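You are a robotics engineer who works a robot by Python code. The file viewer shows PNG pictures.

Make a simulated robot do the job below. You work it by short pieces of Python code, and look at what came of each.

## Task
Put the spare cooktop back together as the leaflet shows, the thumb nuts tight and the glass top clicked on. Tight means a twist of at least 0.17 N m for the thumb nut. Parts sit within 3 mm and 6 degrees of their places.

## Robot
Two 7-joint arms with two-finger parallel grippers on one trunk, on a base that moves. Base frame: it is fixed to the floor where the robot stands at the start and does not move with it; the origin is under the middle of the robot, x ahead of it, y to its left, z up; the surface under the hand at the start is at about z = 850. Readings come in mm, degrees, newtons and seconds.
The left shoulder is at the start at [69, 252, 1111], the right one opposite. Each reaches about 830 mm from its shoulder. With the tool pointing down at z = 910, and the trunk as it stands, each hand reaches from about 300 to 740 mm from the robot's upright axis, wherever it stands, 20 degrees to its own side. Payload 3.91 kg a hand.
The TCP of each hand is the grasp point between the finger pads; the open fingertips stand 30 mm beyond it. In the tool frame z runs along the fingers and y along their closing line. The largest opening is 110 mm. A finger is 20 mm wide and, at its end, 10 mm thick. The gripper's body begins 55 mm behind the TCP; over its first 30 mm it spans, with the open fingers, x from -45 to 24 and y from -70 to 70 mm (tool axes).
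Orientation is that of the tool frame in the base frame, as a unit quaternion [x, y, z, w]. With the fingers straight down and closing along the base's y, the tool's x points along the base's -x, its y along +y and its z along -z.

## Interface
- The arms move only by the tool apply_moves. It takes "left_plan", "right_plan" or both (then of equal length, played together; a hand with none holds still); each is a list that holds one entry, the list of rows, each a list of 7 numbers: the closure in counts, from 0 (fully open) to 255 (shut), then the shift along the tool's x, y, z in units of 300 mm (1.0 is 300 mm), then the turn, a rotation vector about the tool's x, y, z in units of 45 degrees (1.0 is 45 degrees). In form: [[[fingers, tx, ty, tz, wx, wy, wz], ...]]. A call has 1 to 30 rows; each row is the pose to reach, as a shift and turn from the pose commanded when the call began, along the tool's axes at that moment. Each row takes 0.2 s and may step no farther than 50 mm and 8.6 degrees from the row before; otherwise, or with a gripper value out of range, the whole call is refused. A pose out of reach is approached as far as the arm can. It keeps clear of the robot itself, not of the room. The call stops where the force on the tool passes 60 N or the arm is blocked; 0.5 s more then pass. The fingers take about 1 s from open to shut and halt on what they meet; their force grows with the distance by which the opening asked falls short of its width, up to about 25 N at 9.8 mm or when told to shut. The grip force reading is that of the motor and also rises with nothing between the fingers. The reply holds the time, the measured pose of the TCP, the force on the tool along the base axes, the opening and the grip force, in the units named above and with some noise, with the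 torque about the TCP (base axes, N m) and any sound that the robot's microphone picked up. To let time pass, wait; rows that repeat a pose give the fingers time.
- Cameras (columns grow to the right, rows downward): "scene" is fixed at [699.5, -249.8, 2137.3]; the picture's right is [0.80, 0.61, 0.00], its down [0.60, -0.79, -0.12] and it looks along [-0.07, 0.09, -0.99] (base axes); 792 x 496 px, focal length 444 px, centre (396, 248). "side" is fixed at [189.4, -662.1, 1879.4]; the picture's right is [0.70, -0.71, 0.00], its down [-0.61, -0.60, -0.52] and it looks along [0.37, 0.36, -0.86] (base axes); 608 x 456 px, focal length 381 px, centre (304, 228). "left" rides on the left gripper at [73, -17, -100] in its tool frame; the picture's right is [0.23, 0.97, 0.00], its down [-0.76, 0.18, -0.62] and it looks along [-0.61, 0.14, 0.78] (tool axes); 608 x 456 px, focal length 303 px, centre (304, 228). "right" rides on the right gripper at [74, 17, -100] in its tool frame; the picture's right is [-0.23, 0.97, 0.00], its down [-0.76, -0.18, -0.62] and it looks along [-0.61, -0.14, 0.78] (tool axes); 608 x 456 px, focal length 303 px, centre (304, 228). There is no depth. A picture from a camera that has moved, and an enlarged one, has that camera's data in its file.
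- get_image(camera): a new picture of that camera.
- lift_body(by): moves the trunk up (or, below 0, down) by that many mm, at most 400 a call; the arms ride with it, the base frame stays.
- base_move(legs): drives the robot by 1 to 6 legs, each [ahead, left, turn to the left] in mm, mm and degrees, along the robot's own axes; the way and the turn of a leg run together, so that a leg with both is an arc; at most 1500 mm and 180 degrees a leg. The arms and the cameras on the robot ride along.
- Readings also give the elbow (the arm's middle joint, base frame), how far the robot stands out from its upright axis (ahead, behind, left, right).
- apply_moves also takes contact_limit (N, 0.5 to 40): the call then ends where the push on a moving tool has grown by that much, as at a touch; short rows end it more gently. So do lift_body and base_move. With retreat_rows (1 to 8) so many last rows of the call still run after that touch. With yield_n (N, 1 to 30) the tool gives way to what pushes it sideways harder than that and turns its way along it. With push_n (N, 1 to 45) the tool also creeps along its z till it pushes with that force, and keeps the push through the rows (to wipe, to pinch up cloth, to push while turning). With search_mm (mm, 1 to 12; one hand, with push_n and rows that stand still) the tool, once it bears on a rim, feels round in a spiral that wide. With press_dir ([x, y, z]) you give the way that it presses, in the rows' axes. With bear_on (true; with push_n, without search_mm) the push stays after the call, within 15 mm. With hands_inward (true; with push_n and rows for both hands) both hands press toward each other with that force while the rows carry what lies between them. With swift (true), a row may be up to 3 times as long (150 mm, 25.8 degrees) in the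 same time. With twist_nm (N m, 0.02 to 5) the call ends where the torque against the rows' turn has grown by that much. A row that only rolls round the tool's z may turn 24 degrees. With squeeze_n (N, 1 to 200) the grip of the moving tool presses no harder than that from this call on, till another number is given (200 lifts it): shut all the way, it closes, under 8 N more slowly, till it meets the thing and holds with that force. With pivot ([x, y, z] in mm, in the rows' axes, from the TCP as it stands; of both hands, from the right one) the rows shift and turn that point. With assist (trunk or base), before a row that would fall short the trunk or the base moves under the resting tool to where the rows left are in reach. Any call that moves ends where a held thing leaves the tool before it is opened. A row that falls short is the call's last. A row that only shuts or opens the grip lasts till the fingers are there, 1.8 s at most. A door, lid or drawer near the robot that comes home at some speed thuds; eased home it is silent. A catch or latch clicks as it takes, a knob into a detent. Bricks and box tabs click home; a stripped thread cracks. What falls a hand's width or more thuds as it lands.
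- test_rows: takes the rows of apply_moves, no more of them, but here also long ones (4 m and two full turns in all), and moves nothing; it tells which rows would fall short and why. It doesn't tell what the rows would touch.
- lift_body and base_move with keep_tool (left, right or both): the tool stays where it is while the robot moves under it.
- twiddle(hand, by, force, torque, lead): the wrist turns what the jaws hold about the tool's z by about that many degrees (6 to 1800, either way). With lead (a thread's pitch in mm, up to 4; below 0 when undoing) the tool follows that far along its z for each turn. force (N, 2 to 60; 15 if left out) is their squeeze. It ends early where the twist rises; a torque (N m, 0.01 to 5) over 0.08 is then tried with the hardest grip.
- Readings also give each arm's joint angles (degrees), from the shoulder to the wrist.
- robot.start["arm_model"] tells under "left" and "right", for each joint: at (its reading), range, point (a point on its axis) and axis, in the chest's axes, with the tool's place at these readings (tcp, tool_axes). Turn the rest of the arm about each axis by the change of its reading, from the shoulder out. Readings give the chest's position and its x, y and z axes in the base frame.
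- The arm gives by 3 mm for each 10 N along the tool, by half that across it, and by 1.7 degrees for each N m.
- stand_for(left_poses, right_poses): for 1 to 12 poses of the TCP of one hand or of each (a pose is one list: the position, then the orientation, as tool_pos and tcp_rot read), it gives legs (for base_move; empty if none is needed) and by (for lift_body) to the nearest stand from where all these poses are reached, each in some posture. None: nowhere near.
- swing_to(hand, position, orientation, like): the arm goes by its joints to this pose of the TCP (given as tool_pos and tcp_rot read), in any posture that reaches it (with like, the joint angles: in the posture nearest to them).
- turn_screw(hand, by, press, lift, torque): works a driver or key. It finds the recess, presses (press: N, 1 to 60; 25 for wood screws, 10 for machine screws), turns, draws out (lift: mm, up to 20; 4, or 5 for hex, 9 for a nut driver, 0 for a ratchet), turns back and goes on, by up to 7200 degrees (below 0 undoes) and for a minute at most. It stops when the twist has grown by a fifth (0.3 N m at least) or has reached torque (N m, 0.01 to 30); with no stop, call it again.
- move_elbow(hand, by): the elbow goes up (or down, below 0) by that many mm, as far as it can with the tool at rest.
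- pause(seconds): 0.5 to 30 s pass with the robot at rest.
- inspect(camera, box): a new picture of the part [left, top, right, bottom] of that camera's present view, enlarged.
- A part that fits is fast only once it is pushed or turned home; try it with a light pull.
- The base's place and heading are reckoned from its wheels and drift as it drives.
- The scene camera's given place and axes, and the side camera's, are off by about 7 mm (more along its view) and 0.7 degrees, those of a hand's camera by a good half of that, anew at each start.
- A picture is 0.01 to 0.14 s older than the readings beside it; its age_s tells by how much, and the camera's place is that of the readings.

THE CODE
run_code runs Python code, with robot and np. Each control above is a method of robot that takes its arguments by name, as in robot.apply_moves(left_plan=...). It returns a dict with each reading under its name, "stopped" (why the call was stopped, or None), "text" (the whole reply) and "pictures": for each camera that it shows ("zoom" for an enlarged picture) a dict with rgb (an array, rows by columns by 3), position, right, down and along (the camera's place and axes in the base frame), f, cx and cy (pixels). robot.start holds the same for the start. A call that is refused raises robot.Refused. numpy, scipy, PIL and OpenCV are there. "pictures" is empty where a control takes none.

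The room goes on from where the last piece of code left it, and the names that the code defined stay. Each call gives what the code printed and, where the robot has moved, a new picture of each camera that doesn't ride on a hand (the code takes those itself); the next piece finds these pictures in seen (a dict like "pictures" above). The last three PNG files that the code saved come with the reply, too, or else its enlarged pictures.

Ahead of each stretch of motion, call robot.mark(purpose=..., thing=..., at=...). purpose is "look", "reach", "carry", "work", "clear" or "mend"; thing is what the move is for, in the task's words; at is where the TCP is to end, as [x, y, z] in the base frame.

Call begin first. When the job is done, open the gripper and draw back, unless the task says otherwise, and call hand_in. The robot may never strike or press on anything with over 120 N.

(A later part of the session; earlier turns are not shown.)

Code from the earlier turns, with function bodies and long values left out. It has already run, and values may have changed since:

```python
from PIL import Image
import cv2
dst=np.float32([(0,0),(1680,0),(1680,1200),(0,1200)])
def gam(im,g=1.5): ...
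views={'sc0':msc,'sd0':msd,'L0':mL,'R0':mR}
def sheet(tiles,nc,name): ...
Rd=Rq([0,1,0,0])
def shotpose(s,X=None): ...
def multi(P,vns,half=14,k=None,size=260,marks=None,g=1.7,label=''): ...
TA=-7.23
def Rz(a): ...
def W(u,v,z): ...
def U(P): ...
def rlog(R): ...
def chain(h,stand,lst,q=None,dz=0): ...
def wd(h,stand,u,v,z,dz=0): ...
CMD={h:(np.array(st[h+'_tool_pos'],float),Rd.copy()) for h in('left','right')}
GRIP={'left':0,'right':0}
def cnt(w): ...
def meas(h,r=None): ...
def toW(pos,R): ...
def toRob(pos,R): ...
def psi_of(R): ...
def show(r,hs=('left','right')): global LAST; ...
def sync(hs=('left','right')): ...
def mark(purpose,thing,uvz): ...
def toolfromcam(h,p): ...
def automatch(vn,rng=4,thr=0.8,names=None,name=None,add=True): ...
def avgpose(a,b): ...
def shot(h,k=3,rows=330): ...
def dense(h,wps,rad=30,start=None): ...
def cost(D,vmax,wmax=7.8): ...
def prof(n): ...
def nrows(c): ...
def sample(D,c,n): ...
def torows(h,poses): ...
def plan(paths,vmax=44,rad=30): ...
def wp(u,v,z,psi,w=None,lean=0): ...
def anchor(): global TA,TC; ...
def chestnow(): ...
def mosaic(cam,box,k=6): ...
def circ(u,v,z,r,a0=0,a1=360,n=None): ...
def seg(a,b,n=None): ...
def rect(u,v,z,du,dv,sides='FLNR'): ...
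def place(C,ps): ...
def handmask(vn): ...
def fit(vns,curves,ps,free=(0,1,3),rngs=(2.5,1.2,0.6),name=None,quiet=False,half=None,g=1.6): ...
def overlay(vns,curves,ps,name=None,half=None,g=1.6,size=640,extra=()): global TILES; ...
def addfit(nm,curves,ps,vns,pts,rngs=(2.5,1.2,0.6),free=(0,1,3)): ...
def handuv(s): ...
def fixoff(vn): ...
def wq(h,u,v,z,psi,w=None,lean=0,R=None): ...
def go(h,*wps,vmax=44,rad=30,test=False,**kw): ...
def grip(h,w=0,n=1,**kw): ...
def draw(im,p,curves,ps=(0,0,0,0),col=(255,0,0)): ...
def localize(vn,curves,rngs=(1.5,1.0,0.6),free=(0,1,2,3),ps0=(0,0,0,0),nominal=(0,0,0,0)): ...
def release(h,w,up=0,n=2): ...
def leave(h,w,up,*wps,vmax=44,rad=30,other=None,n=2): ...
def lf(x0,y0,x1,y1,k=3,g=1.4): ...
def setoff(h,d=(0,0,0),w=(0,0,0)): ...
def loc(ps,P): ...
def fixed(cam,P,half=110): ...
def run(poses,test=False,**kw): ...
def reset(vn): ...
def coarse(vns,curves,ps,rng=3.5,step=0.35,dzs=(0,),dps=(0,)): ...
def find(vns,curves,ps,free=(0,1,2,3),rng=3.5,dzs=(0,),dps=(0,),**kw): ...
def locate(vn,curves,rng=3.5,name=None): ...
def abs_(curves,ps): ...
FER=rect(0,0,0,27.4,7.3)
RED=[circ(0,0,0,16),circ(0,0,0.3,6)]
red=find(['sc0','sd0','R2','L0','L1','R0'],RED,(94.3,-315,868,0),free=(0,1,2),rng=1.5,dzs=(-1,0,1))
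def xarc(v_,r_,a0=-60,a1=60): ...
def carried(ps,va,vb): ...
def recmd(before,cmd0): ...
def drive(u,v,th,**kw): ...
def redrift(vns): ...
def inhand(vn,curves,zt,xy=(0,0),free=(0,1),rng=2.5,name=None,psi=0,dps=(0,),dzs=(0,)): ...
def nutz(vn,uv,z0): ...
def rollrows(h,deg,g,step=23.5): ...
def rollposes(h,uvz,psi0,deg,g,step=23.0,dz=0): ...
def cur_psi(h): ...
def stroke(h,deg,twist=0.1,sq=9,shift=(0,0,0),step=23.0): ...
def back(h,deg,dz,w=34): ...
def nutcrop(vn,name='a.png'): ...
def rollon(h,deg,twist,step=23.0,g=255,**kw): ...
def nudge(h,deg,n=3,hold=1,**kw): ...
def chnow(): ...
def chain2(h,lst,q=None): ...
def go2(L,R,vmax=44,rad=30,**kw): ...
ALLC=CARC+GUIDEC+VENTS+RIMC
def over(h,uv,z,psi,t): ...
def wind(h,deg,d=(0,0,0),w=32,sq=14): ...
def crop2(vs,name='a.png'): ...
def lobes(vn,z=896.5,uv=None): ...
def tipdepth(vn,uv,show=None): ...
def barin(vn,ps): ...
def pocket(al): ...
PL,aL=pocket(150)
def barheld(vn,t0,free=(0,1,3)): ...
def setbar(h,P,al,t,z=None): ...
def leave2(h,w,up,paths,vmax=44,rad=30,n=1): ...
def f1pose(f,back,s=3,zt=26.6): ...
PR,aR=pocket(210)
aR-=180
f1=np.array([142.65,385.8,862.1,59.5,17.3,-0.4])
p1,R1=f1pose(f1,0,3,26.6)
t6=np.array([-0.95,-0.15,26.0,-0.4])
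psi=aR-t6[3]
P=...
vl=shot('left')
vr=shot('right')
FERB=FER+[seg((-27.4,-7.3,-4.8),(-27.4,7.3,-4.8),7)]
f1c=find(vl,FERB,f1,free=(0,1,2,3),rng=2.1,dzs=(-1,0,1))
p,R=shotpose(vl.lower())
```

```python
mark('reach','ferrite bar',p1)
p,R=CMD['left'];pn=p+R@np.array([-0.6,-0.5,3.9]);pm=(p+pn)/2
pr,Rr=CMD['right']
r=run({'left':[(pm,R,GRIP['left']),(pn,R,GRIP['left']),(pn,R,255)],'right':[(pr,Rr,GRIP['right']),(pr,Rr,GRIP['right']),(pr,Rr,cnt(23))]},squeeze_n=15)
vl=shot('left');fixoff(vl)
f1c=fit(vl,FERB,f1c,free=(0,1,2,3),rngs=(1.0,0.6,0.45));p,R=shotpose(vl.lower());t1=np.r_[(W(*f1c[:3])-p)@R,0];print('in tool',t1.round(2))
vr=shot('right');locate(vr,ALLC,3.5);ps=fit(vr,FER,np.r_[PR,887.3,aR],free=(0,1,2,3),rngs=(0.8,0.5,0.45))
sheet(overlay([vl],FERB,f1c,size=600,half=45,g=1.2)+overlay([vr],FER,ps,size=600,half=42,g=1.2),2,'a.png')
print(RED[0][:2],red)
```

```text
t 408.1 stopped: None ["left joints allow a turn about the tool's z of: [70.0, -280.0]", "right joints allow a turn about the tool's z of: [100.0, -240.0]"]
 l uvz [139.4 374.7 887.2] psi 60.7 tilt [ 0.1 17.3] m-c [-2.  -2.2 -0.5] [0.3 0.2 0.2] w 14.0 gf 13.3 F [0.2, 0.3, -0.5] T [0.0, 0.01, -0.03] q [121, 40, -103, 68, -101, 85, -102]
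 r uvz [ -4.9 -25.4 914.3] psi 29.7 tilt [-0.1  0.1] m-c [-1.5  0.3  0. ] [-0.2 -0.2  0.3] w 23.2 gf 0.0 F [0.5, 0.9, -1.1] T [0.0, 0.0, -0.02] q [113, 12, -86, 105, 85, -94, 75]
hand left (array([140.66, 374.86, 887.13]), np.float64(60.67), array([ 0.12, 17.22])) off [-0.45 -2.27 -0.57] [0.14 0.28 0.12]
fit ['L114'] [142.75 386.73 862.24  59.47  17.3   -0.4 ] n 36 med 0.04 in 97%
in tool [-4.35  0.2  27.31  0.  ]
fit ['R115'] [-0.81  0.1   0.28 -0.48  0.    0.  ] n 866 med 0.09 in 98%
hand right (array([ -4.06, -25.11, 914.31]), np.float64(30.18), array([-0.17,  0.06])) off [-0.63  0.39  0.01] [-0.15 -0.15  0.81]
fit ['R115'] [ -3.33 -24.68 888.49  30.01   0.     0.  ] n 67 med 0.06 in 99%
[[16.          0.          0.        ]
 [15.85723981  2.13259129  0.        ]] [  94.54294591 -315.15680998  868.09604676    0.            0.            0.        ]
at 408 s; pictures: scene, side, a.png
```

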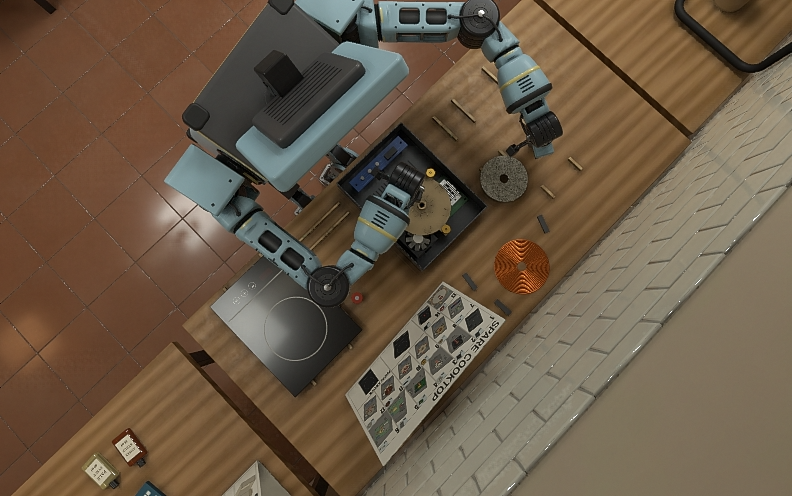

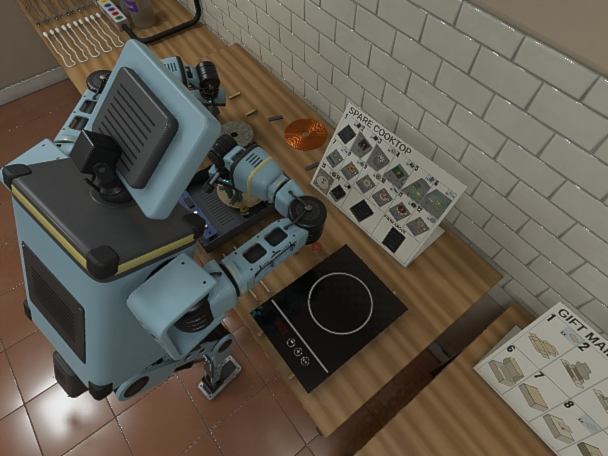

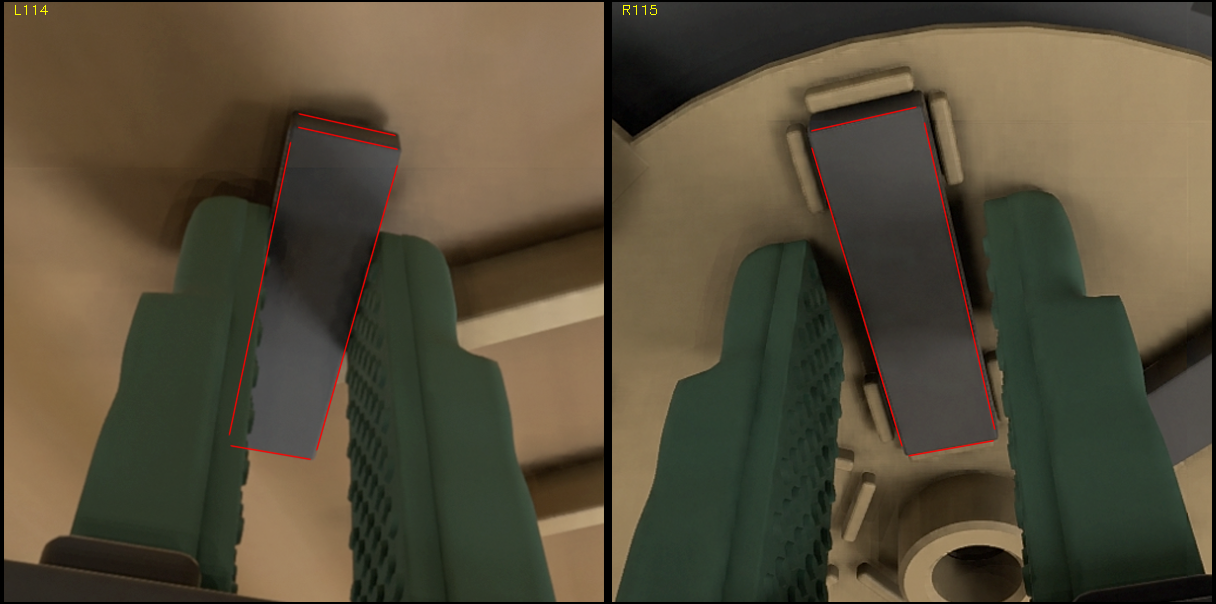

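```python
mark('carry','ferrite bar',(140,366,920))
p2,_=f1pose(f1c,30,4.3,27.3)
r=run(plan({'left':[wq('left',*p2,0,R=R1)],'right':[wq('right',PR[0]+2,PR[1]-4,958,32)]},vmax=25))
vl=shot('left');p,R=shotpose(vl.lower())
def heldps(vn,t):
    p,R=shotpose(vn.lower());Rm=Rz(-TA)@R@Rd.T;yaw=np.degrees(np.arctan2(Rm[1,0],Rm[0,0]));w=np.degrees(rlog(Rm@Rz(-yaw)));return np.r_[U(p+R@t[:3]),yaw+t[3],w[:2]]
ps0=heldps(vl,t1);ps=fit(vl,FERB,ps0,free=(0,1,2,3),rngs=(1.0,0.6,0.45));print(((W(*ps[:3])-p)@R).round(2),ps[3]-ps0[3])
vr=shot('right');locate(vr,ALLC,3.5)
for P_,a_ in((PR,aR),(PL,aL)): fit(vr,FER,np.r_[P_,887.5,a_],free=(0,1,2,3),rngs=(0.8,0.5,0.45))
sheet(overlay([vl],FERB,ps,size=600,half=45,g=1.2)+[cv2.resize(gam(views[vr]['rgb'][150:750,600:1400],1.3),(800,600))],2,'a.png') if False else None
overlay([vl],FERB,ps,'a.png',size=500,half=45,g=1.2);Image.fromarray(gam(views[vr]['rgb'][150:750,500:1500],1.3)).save('b.png')
```

```text
t 409.4 stopped: None ["left joints allow a turn about the tool's z of: [70.0, -270.0]", "right joints allow a turn about the tool's z of: [100.0, -240.0]"]
 l uvz [140.6 367.7 916.2] psi 60.7 tilt [ 0.3 16.9] m-c [-0.1 -0.7 -0.2] [0.1 0.3 0.3] w 14.0 gf 14.1 F [0.2, -0.8, -1.0] T [-0.05, 0.01, 0.01] q [124, 40, -102, 70, -100, 88, -102]
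 r uvz [ -1.6 -29.2 959.5] psi 31.8 tilt [0.1 0.1] m-c [-1.5  0.1  1.5] [-0.  -0.2  0.6] w 23.2 gf 0.1 F [0.1, -0.3, -0.7] T [0.03, -0.01, 0.01] q [116, 12, -82, 105, 90, -98, 73]
fit ['L116'] [143.35 378.2  891.24  59.61  17.12  -0.53] n 36 med 0.08 in 100%
[-3.88  0.03 26.73] 1.163390599917527
fit ['R117'] [-1.85 -0.83  0.44 -0.52  0.    0.  ] n 1034 med 0.12 in 92%
hand right (array([ -0.46, -28.19, 958.59]), np.float64(32.35), array([0.04, 0.13])) off [-0.37  0.99  0.6 ] [-0.02 -0.19  1.17]
fit ['R117'] [ -3.26 -24.3  888.    29.81   0.     0.  ] n 53 med 0.11 in 96%
fit ['R117'] [ -2.93  24.57 889.38 149.63   0.     0.  ] n 51 med 0.04 in 100%
at 409 s; pictures: scene, side, a.png, b.png
```

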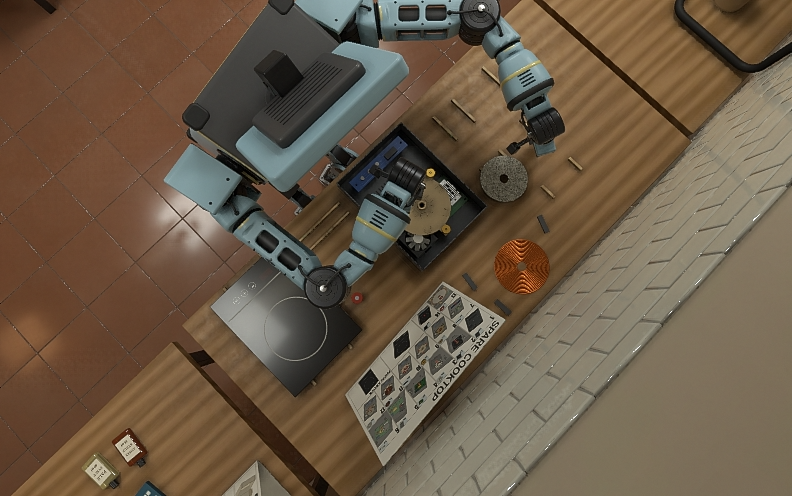

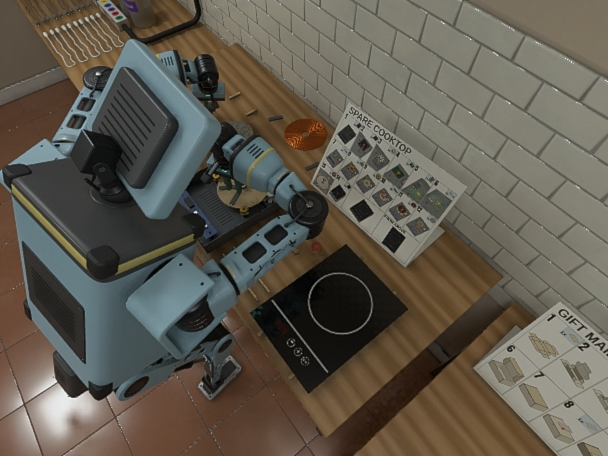

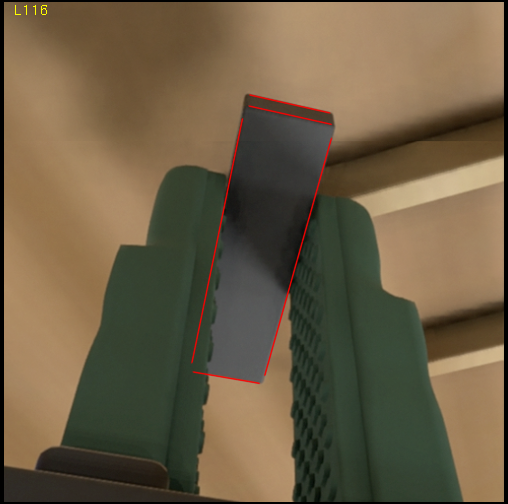

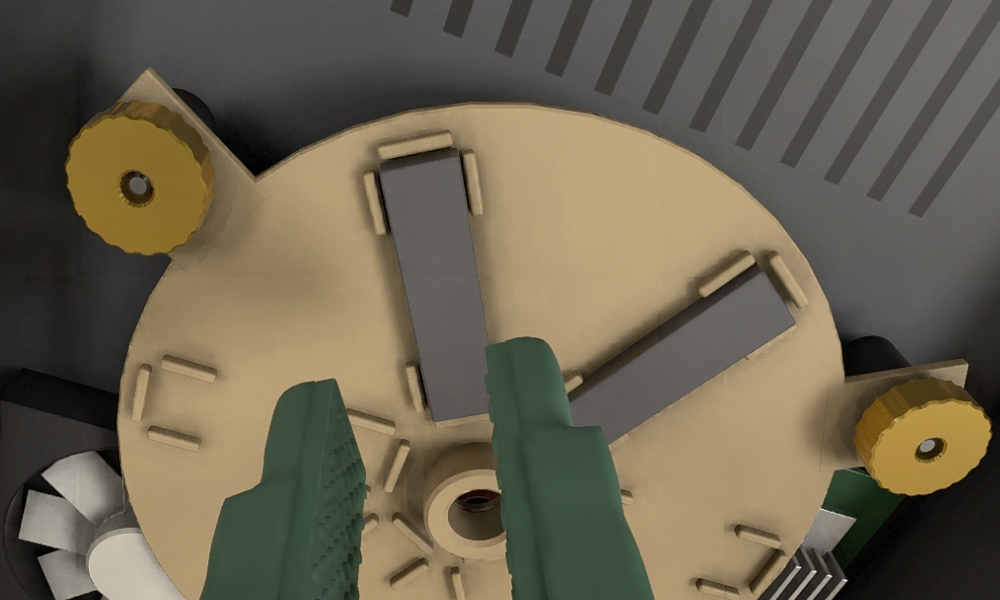

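```python
P9,a9=pocket(90);t1=np.array([-4.0,0.05,26.8,0.6])
mark('carry','ferrite bar',(*P9,923))
setoff('left',(1.5,-1.0,0.2),(0,0.2,0.6));setoff('right',(0,0.5,0.8),(0,-0.2,0.2))
o=over('left',P9,923,a9-t1[3],t1)
r=run(plan({'left':[wq('left',135,345,958,63),wq('left',o[0]+8,o[1]+35,962,88),wq('left',o[0],o[1],945,o[3]),wq('left',*o)],
 'right':[wq('right',88,-295,962,40,42),wq('right',94.5,-315.2,925,40,42)]}))
vl=shot('left');locate(vl,ALLC,3.5,'b.png');Image.open('b.png').resize((1216,660)).save('b.png')
def barheld(vn,t0,free=(0,1,3),rngs=(0.8,0.5,0.45)):
    p,R=shotpose(vn.lower());ps0=heldps(vn,t0);ps=fit(vn,FERB,ps0,free=free,rngs=rngs,quiet=True);t=(W(*ps[:3])-p)@R
    d=ps[3]-ps0[3]+t0[3];print('bar',ps[:4].round(2),'in tool',t.round(2),'dpsi %.2f'%d,'| by old grip',ps0[:4].round(2));return ps,np.r_[t,d]
ps,t=barheld(vl,t1);print(P9,a9)
vr=shot('right');fixoff(vr);red=find(vr,RED,red,free=(0,1),rng=5)
sheet(overlay([vl],FERB,ps,size=600,half=42,g=1.2)+overlay([vr],RED,red,size=600,half=35,g=1.2),2,'a.png')
```

```text
t 412.3 stopped: None ["left joints allow a turn about the tool's z of: [140.0, -200.0]", "right joints allow a turn about the tool's z of: [140.0, -200.0]"]
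 l uvz [ 39.9  47.4 923.3] psi 88.6 tilt [-0.1 -0.1] m-c [0.7 0.2 0.5] [-0.   0.3 -0.1] w 14.0 gf 13.5 F [-0.2, 0.5, -0.2] T [0.0, -0.03, 0.04] q [122, 26, -95, 105, -88, 86, -25]
 r uvz [  94.4 -316.   923.6] psi 40.3 tilt [-0.   0.1] m-c [-0.1 -0.3 -0.6] [ 0.1 -0.2  0.5] w 42.6 gf 0.0 F [-0.1, -1.1, -0.2] T [-0.03, 0.0, -0.03] q [108, 60, -78, 117, 87, -95, 28]
fit ['L118'] [-0.9  -1.37 -0.36 -0.48  0.    0.  ] n 720 med 0.10 in 95%
hand left (array([ 40.84,  47.43, 923.31]), np.float64(89.1), array([-0.06, -0.09])) off [1.59 0.31 0.51] [-0.09  0.26  0.43]
bar [ 40.81  51.32 896.5   89.33] in tool [-3.93  0.06 26.8 ] dpsi 0.22 | by old grip [ 40.83  51.39 896.5   89.7 ]
[40.75338186 50.12331518] 89.87161627546973
hand right (array([  93.5 , -315.65,  923.81]), np.float64(40.32), array([-0.1 ,  0.14])) off [-1.    0.05 -0.39] [ 0.14 -0.1   0.52]
fit ['R119'] [  94.09 -316.5   868.1     0.      0.      0.  ] n 68 med 0.08 in 99%
at 412 s; pictures: scene, side, b.png, a.png
```

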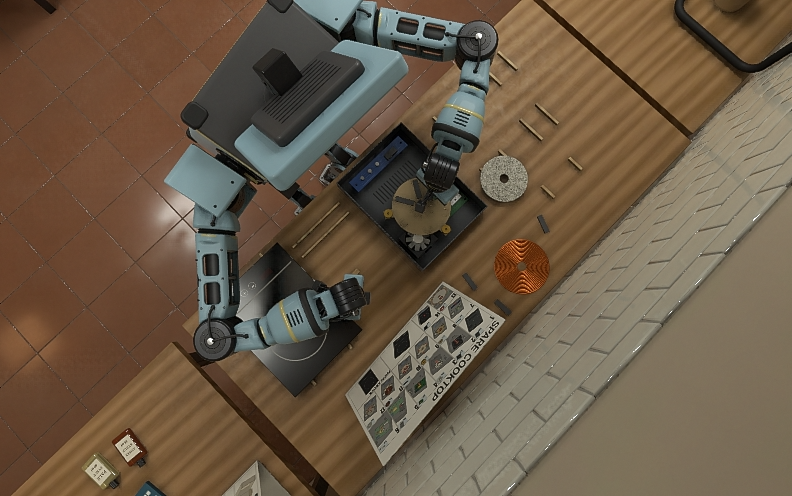

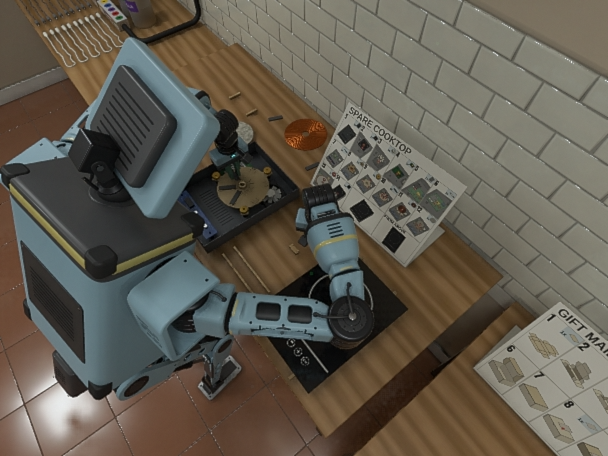

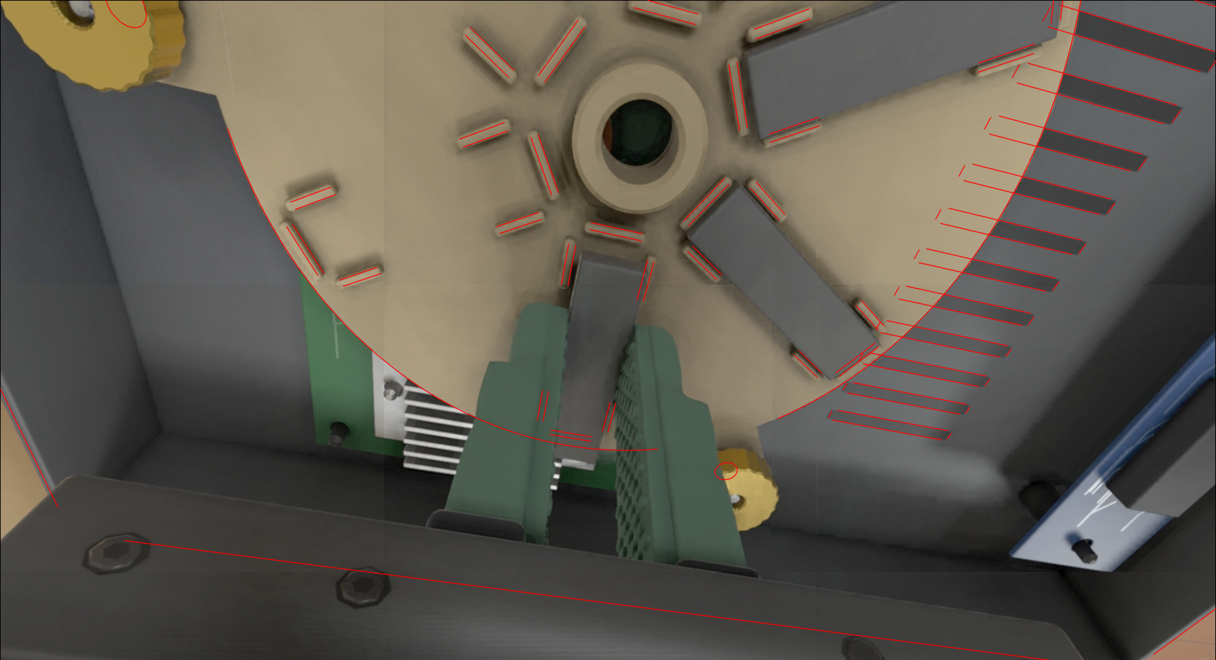

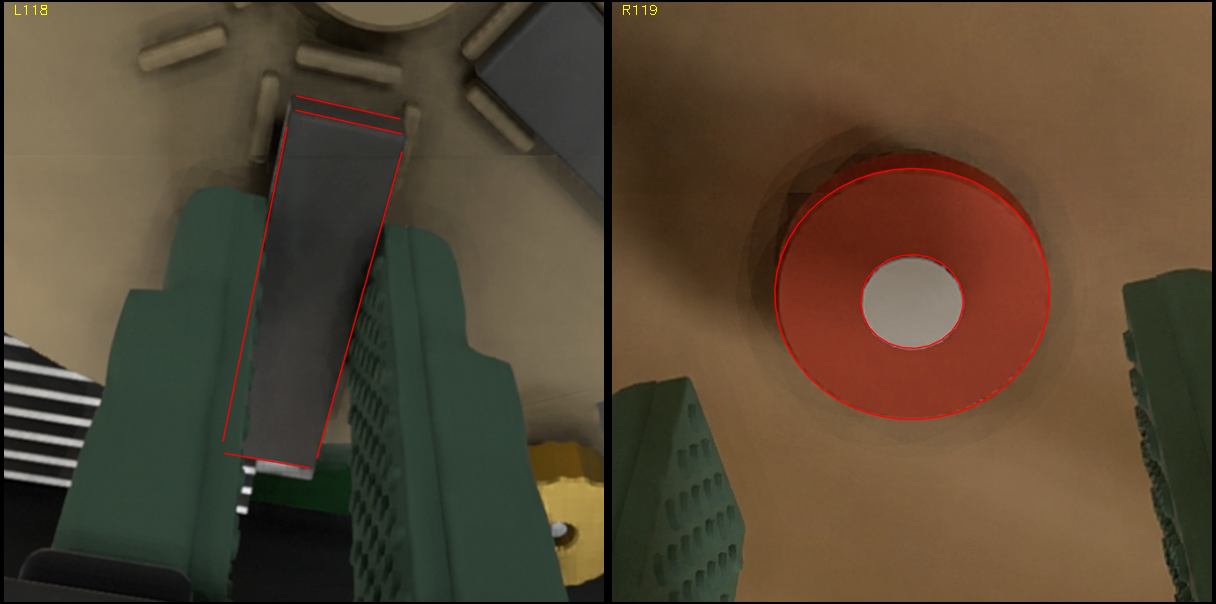

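```python
t1=np.array([-3.93,0.05,26.8,0.35]);psi=a9-t1[3]
mark('carry','ferrite bar',(*P9,914))
r=go('left',over('left',P9,919.5,psi,t1),over('left',P9,913.2,psi,t1),vmax=4,rad=1,contact_limit=3)
vl=shot('left');locate(vl,ALLC,3.5);ps,t=barheld(vl,t1);overlay([vl],FER,np.r_[P9,887.3,a9],'a.png',half=42,g=1.2)
print(dst)
Image.fromarray(lf(*dst.min(0),*dst.max(0),k=1800/(dst.max(0)-dst.min(0))[0])).save('b.png')
TILES=[];vs=[v for v in views if v in('R0','R2','R102','R104','R106','sd0')];print(vs)
sheet(multi(W(94.3,-316,862),vs,half=25,size=300,g=1.3),6,'c.png')
```

```text
t 413.7 stopped: stopped in row 4 (left hand): the force on the tool changed by as much as was asked; the commanded pose now lies on the row's line, as far along as the tool got ["left joints allow a turn about the tool's z of: [140.0, -200.0]", "stopped in row 4 (left hand): the force on the tool changed by as much as was asked; the commanded pose now lies on the row's line, as far along as the tool got"]
 l uvz [ 39.8  43.9 918.7] psi 89.2 tilt [ 0.1 -0.1] m-c [ 0.3 -2.   6. ] [-0.1  0.2  0.1] w 14.0 gf 13.7 F [0.0, -0.8, 0.1] T [-0.01, 0.04, -0.02] q [122, 26, -96, 105, -88, 85, -24]
fit ['L120'] [-1.25 -0.85 -1.11 -0.43  0.    0.  ] n 716 med 0.12 in 95%
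hand left (array([ 40.74,  44.98, 919.06]), np.float64(89.52), array([ 0.07, -0.08])) off [ 1.56 -0.94  0.38] [-0.16  0.19  0.44]
bar [ 40.44  49.01 892.25  89.99] in tool [-4.06  0.37 26.8 ] dpsi 0.47 | by old grip [ 40.76  48.88 892.25  89.87]
[[   0.    0.]
 [1680.    0.]
 [1680. 1200.]
 [   0. 1200.]]
['sd0', 'R0', 'R2', 'R102', 'R104', 'R106']
at 414 s; pictures: scene, side, a.png, b.png, c.png
```

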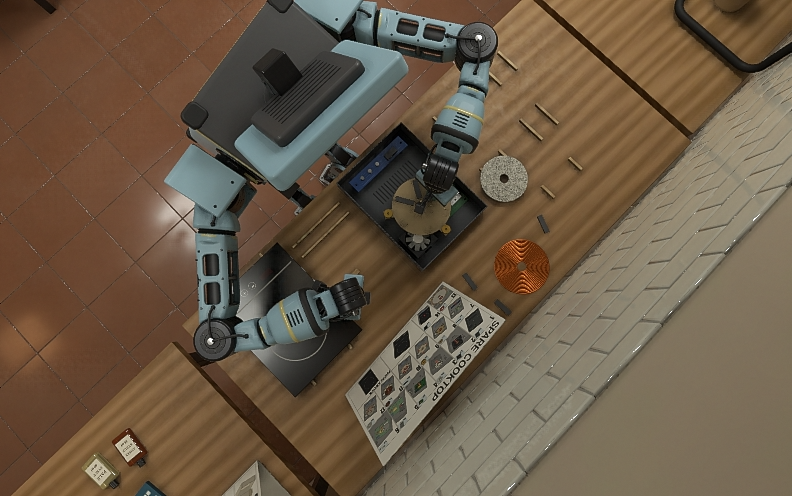

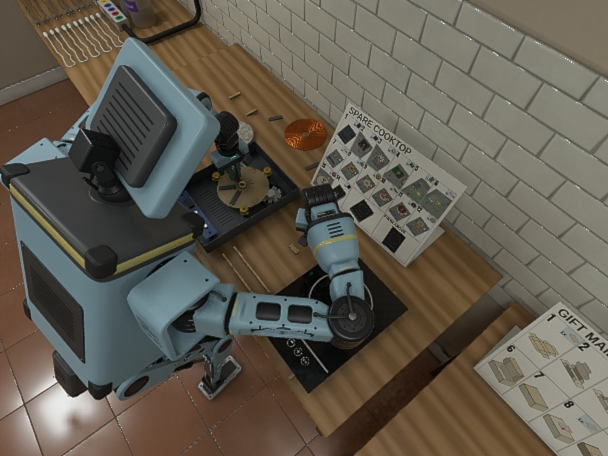

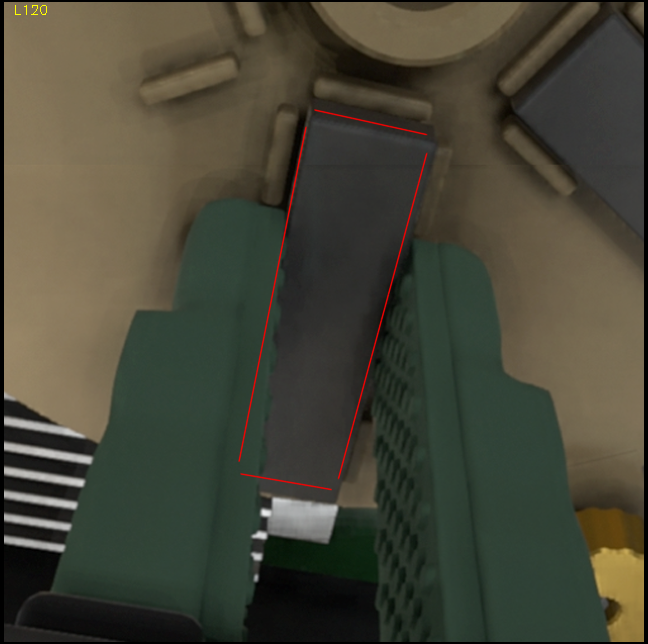

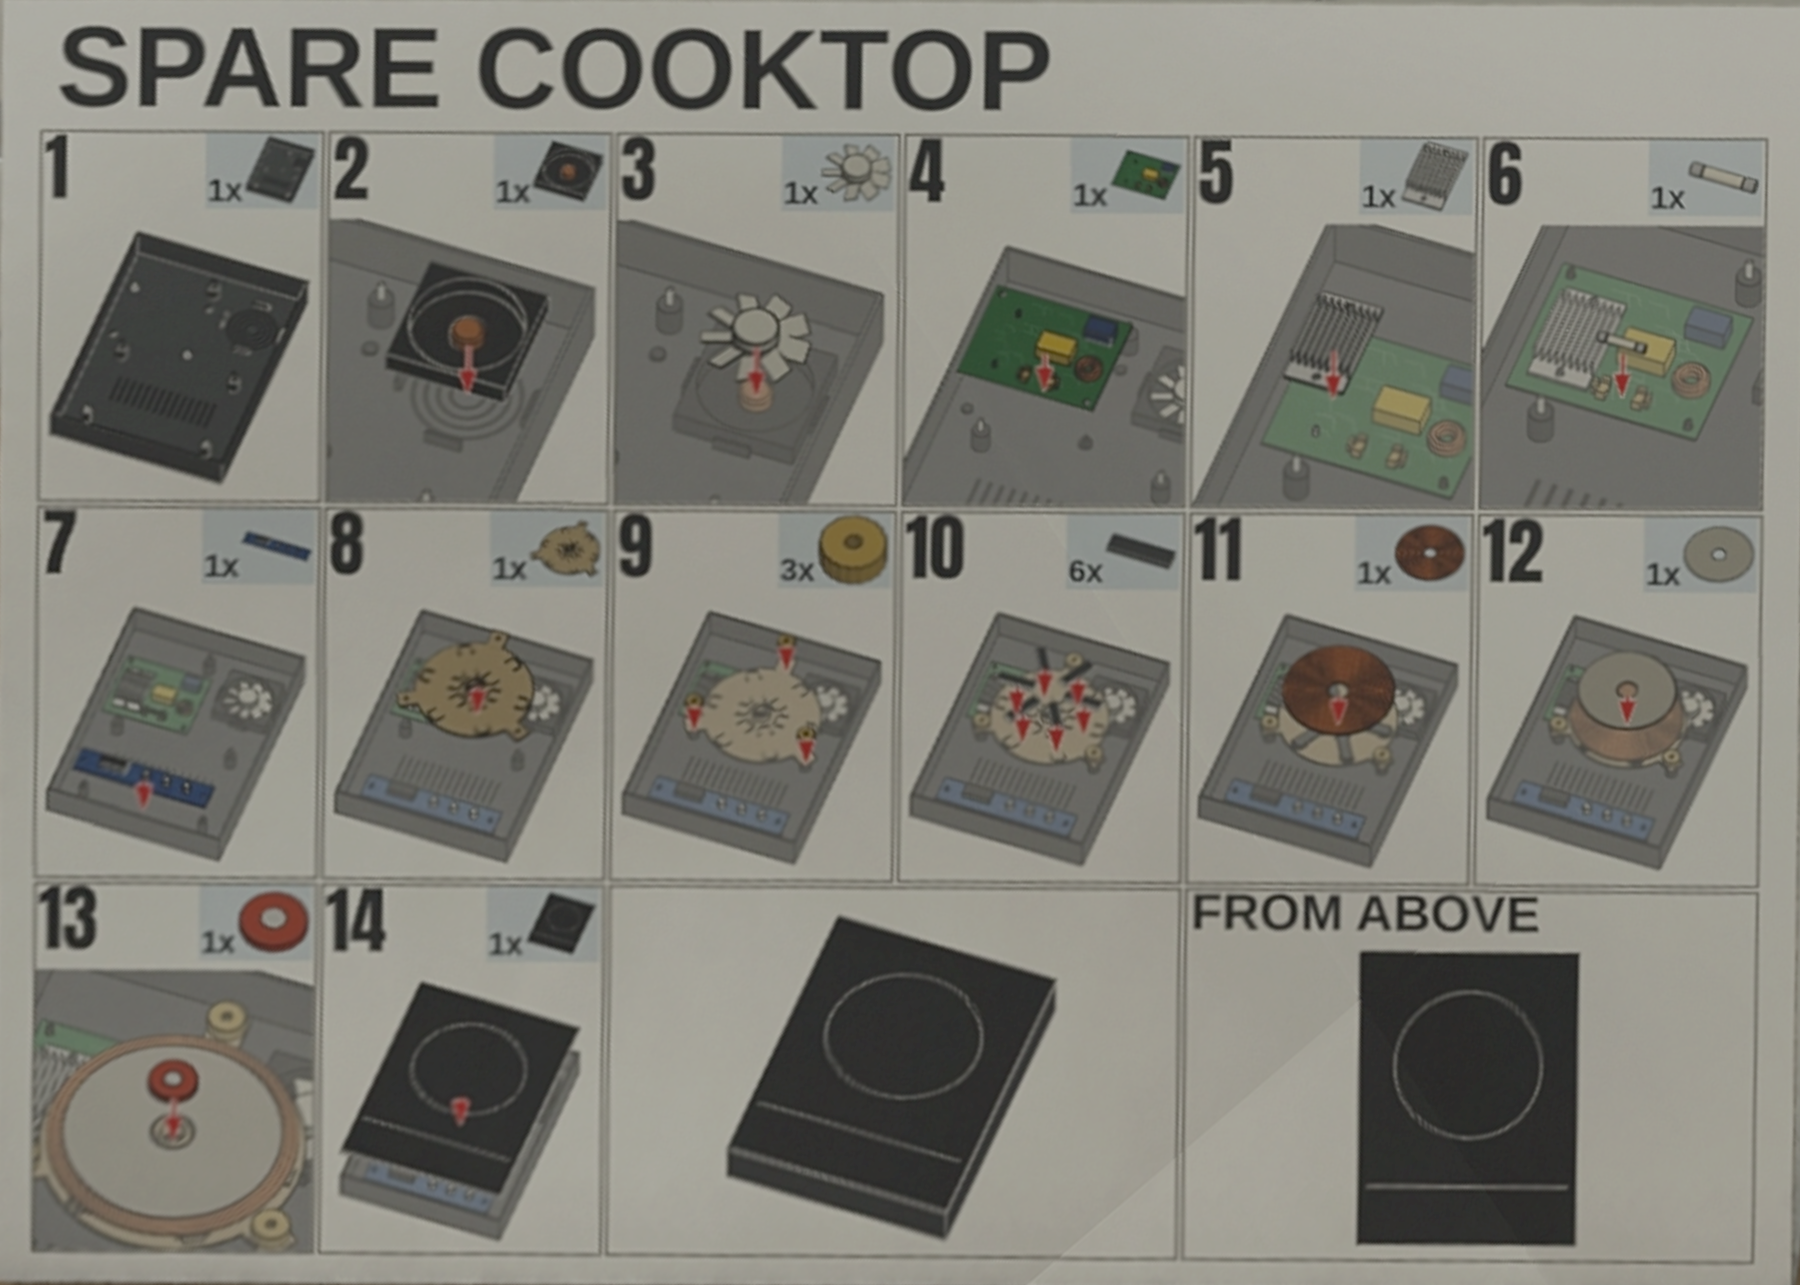

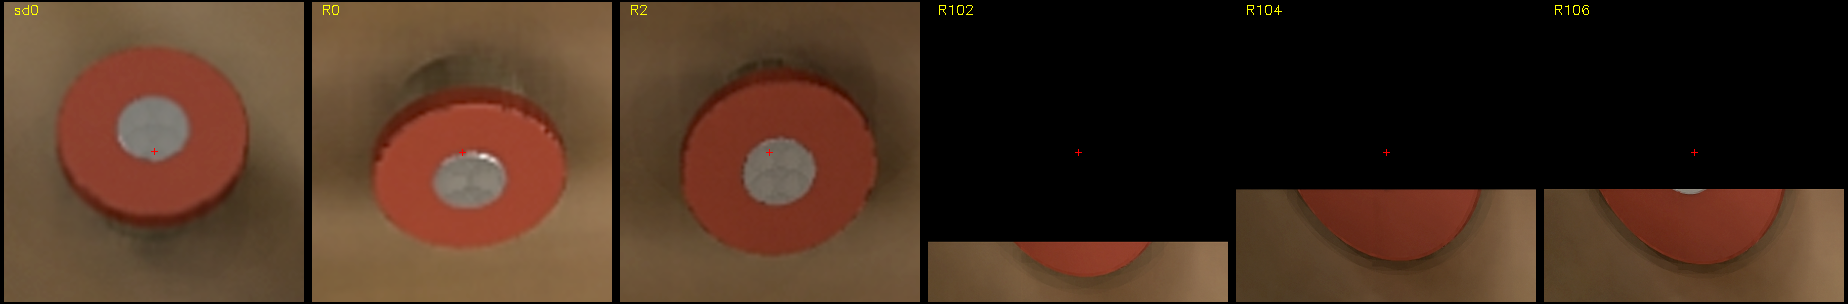

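```python
r=go('left',over('left',P9,918.6,psi,t1),over('left',P9,913.0,psi,t1),vmax=2.5,rad=0,contact_limit=3)
vl=shot('left');locate(vl,ALLC,3.5);ps,t=barheld(vl,t1);overlay([vl],FER,np.r_[P9,887.3,a9],'a.png',half=42,g=1.2)
```

```text
t 415.2 stopped: stopped in row 5 (left hand): the force on the tool changed by as much as was asked; the commanded pose now lies on the row's line, as far along as the tool got ["left joints allow a turn about the tool's z of: [140.0, -200.0]", "stopped in row 5 (left hand): the force on the tool changed by as much as was asked; the commanded pose now lies on the row's line, as far along as the tool got"]
 l uvz [ 39.6  45.5 915.4] psi 89.2 tilt [ 0.1 -0.1] m-c [ 0.1 -1.6  2.8] [-0.2  0.1  0.1] w 14.0 gf 13.7 F [0.1, 0.2, 0.3] T [0.0, -0.02, 0.02] q [121, 26, -96, 105, -88, 85, -24]
fit ['L121'] [-1.09 -1.32 -0.51 -0.38  0.    0.  ] n 700 med 0.11 in 94%
hand left (array([ 40.84,  46.46, 915.46]), np.float64(89.54), array([ 0.01, -0.05])) off [ 1.63 -0.68  0.05] [-0.21  0.18  0.46]
bar [ 40.7   50.35 888.65  89.52] in tool [-3.92  0.18 26.8 ] dpsi -0.02 | by old grip [ 40.83  50.36 888.65  89.89]
at 415 s; pictures: scene, side, a.png
```

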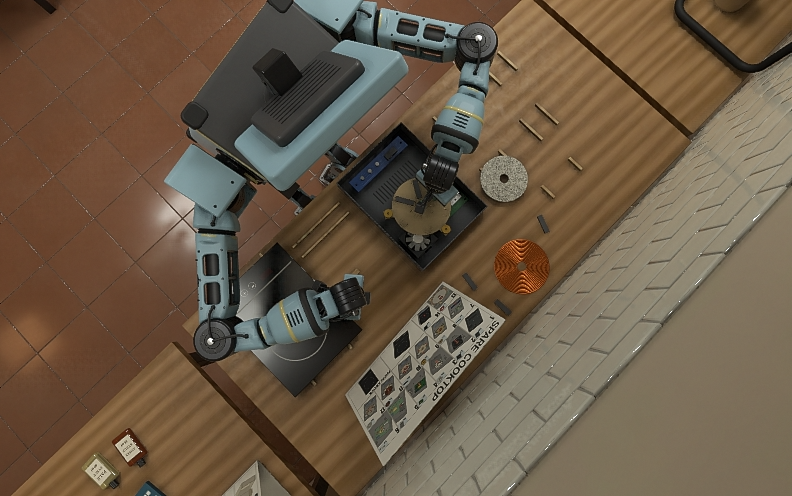

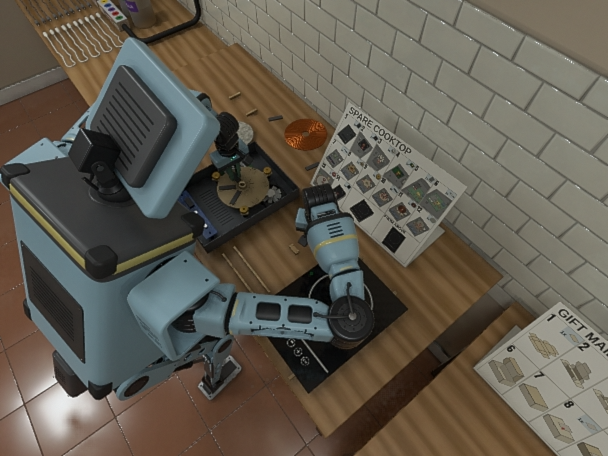

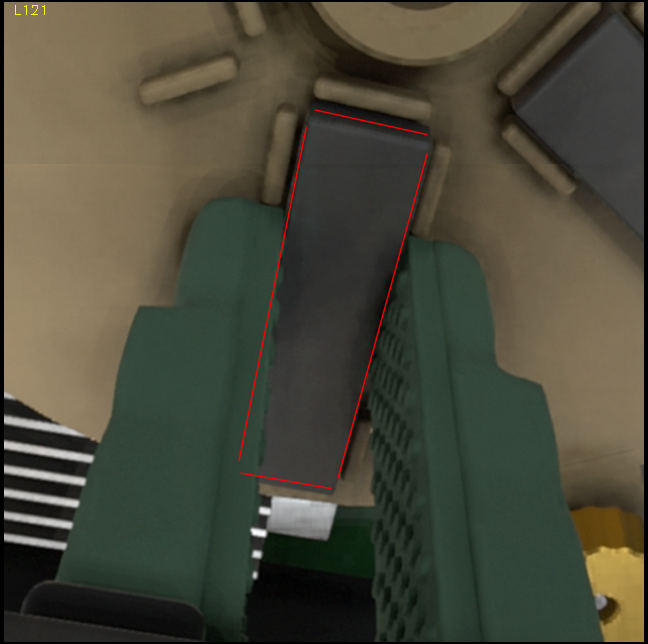

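```python
vr=shot('right');fixoff(vr);red=find(vr,RED,red,free=(0,1),rng=3);rz=fit(vr,RED,red,free=(0,1,2),rngs=(0.6,0.45))
print([(np.linalg.norm(c[0,:2]).round(2),c[0,2]) for c in RED])
a0=np.degrees(np.arctan2(*(U(views[vr]['position'])-red[:3])[1::-1]))
low=[circ(0,0,0,16,a0-45,a0+45,30)]
lo=fit(vr,low,red-[0,0,4,0,0,0],free=(2,),rngs=(0.8,0.5))
T=overlay([vr],RED+[circ(0,0,lo[2]-red[2],16,a0-60,a0+60)],red,size=600,half=24,g=1.7)
r0=find('R0',RED,red,free=(0,1),rng=4);a1=np.degrees(np.arctan2(*(U(views['R0']['position'])-red[:3])[1::-1]))
lo0=fit('R0',[circ(0,0,0,16,a1-45,a1+45,30)],r0-[0,0,4,0,0,0],free=(2,),rngs=(1.2,0.8))
T+=overlay(['R0'],RED+[circ(0,0,lo0[2]-r0[2],16,a1-60,a1+60),circ(0,0,-18.1,7.5)],r0,size=600,half=28,g=1.7)
sheet(T,2,'a.png')
```

```text
hand right (array([  93.29, -315.6 ,  924.01]), np.float64(40.32), array([-0.1 ,  0.13])) off [-1.21  0.1  -0.19] [ 0.13 -0.1   0.52]
fit ['R122'] [  94.04 -316.48  868.1     0.      0.      0.  ] n 69 med 0.06 in 97%
fit ['R122'] [  94.22 -316.37  867.68    0.      0.      0.  ] n 69 med 0.06 in 93%
[(np.float64(16.0), np.float64(0.0)), (np.float64(6.0), np.float64(0.3))]
fit ['R122'] [  94.04 -316.48  863.49    0.      0.      0.  ] n 30 med 0.06 in 100%
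fit ['R0'] [  94.7  -315.09  868.1     0.      0.      0.  ] n 72 med 0.15 in 90%
fit ['R0'] [  94.7  -315.09  863.86    0.      0.      0.  ] n 30 med 0.12 in 100%
at 415 s; pictures: a.png
```

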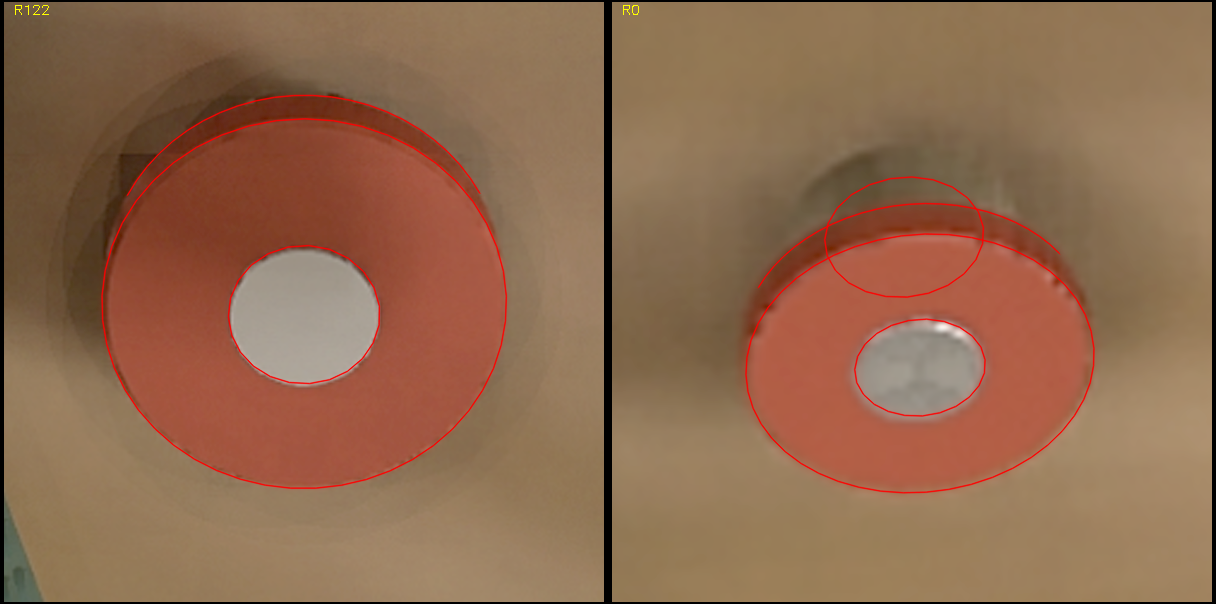

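```python
mark('reach','sensor cap',(94.1,-316.4,893.6))
r=leave2('left',23,0,{'left':[wq('left',40.8,46.5,945,89.5),wq('left',50,55,968,89.5)],'right':[wq('right',94.1,-316.4,893.6,40)]},vmax=25,rad=8)
vl=shot('left');locate(vl,ALLC,3.5)
for P_,a_ in((P9,a9),(PR,aR),(PL,aL)): fit(vl,FER,np.r_[P_,887.3,a_],free=(0,1,3),rngs=(0.8,0.5,0.45))
im=gam(views[vl]['rgb'],1.4).copy()
for P_,a_ in((P9,a9),(PR,aR),(PL,aL)): draw(im,views[vl],FER,np.r_[P_,887.3,a_])
Image.fromarray(im[0:700,500:1500]).save('b.png')
vr=shot('right');fixoff(vr);red=find(vr,RED,red,free=(0,1,2),rng=3,dzs=(-1,0,1));p,R=shotpose(vr.lower());tc=(W(*red[:3])-p)@R;print(tc.round(2))
overlay([vr],RED,red,'a.png',size=500,half=35,g=1.3)
```

```text
t 417.0 stopped: None ["left joints allow a turn about the tool's z of: [140.0, -200.0]", "right joints allow a turn about the tool's z of: [140.0, -200.0]"]
 l uvz [ 48.5  55.2 967.5] psi 89.2 tilt [ 0.  -0.2] m-c [ 0.1 -0.5 -0.4] [-0.3  0.2  0.1] w 23.3 gf 0.0 F [0.3, -1.1, 0.4] T [-0.06, 0.01, 0.0] q [125, 27, -92, 102, -84, 90, -27]
 r uvz [  95.1 -315.6  893.9] psi 40.3 tilt [-0.   0.1] m-c [-0.1  0.9  0.1] [ 0.2 -0.1  0.9] w 42.6 gf 0.1 F [1.1, -0.5, 0.3] T [0.03, 0.04, -0.02] q [104, 60, -79, 117, 83, -92, 28]
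fit ['L123'] [-0.49 -0.64  0.91 -0.56  0.    0.  ] n 916 med 0.11 in 95%
hand left (array([ 48.96,  55.71, 966.06]), np.float64(89.64), array([-0.03, -0.15])) off [ 0.59  0.03 -1.88] [-0.36  0.21  0.61]
fit ['L123'] [ 40.72  49.71 887.3   89.52   0.     0.  ] n 45 med 0.05 in 98%
fit ['L123'] [ -2.81 -23.71 887.3   29.91   0.     0.  ] n 30 med 0.04 in 100%
fit ['L123'] [ -2.91  25.49 887.3  149.45   0.     0.  ] n 66 med 0.12 in 94%
hand right (array([  93.98, -315.92,  894.14]), np.float64(40.31), array([-0.08,  0.14])) off [-1.33  0.58  0.35] [ 0.27 -0.02  0.83]
fit ['R124'] [  96.18 -315.2   865.69    0.      0.      0.  ] n 69 med 0.05 in 99%
[-2.13 -0.94 28.45]
at 417 s; pictures: scene, side, b.png, a.png
```

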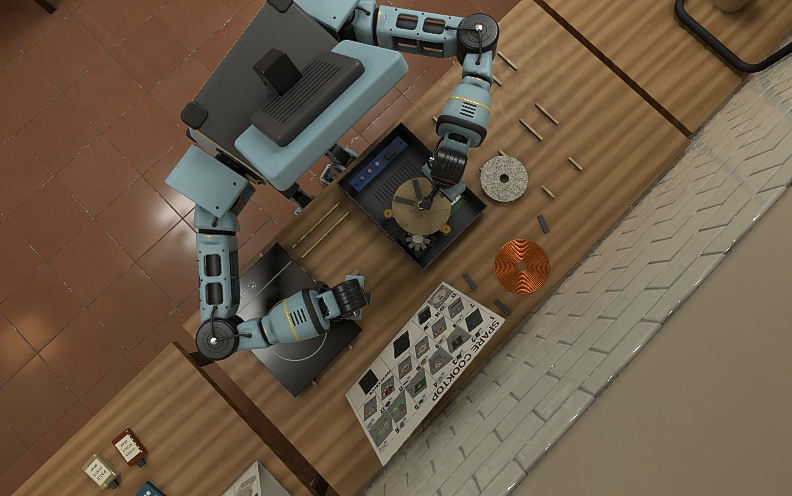

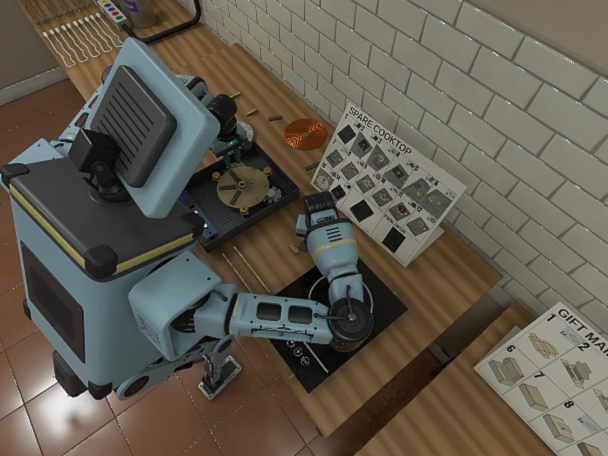

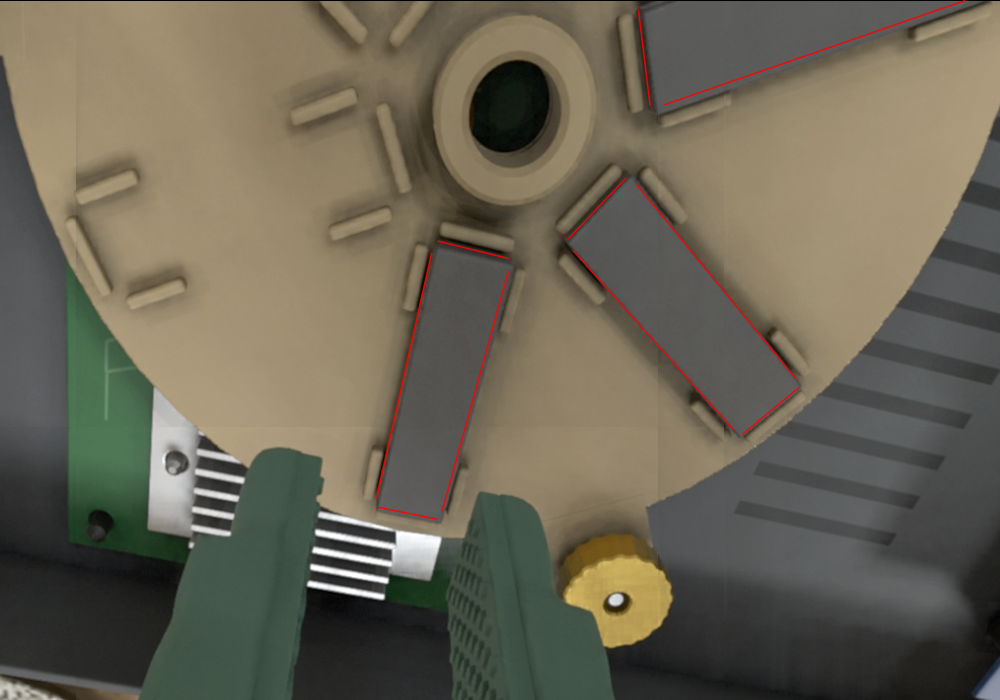

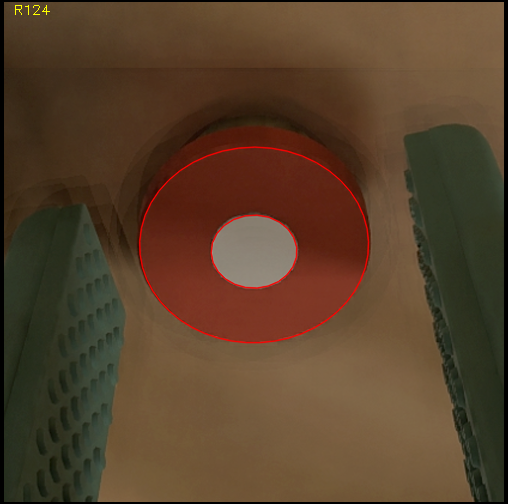

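```python
for z in (866,867,868.1):
    for v in ('R0','R2','sd0','R122',vr):
        f=find(v,RED[1:],(94.5,-316,z,0),free=(0,1),rng=4,quiet=True);print(z,v,f[:2].round(2),end=' | ')
    print()
f=fit(vr,RED[1:],(94.2,-316.4,868.1,0),free=(0,1),rngs=(1.5,0.6));print(((W(*f[:3])-p)@R).round(2))
overlay([vr],[circ(0,0,0,15.7),circ(0,0,0.3,5.9)],f,'a.png',size=500,half=25,g=1.5)
```

```text
866 R0 [  96.79 -315.16] | 866 R2 [  95.82 -314.9 ] | 866 sd0 [  95.36 -314.29] | 866 R122 [  95.22 -315.86] | 866 R124 [  96.02 -315.25] | 
867 R0 [  95.82 -315.06] | 867 R2 [  95.31 -314.98] | 867 sd0 [  95.01 -314.7 ] | 867 R122 [  94.76 -316.1 ] | 867 R124 [  95.44 -315.57] | 
868.1 R0 [  94.84 -315.13] | 868.1 R2 [  94.67 -315.03] | 868.1 sd0 [  94.64 -315.13] | 868.1 R122 [  94.25 -316.37] | 868.1 R124 [  94.84 -315.89] | 
fit ['R124'] [  94.82 -315.9   868.1     0.      0.      0.  ] n 24 med 0.07 in 100%
[-0.64 -0.59 26.04]
at 417 s; pictures: a.png
```

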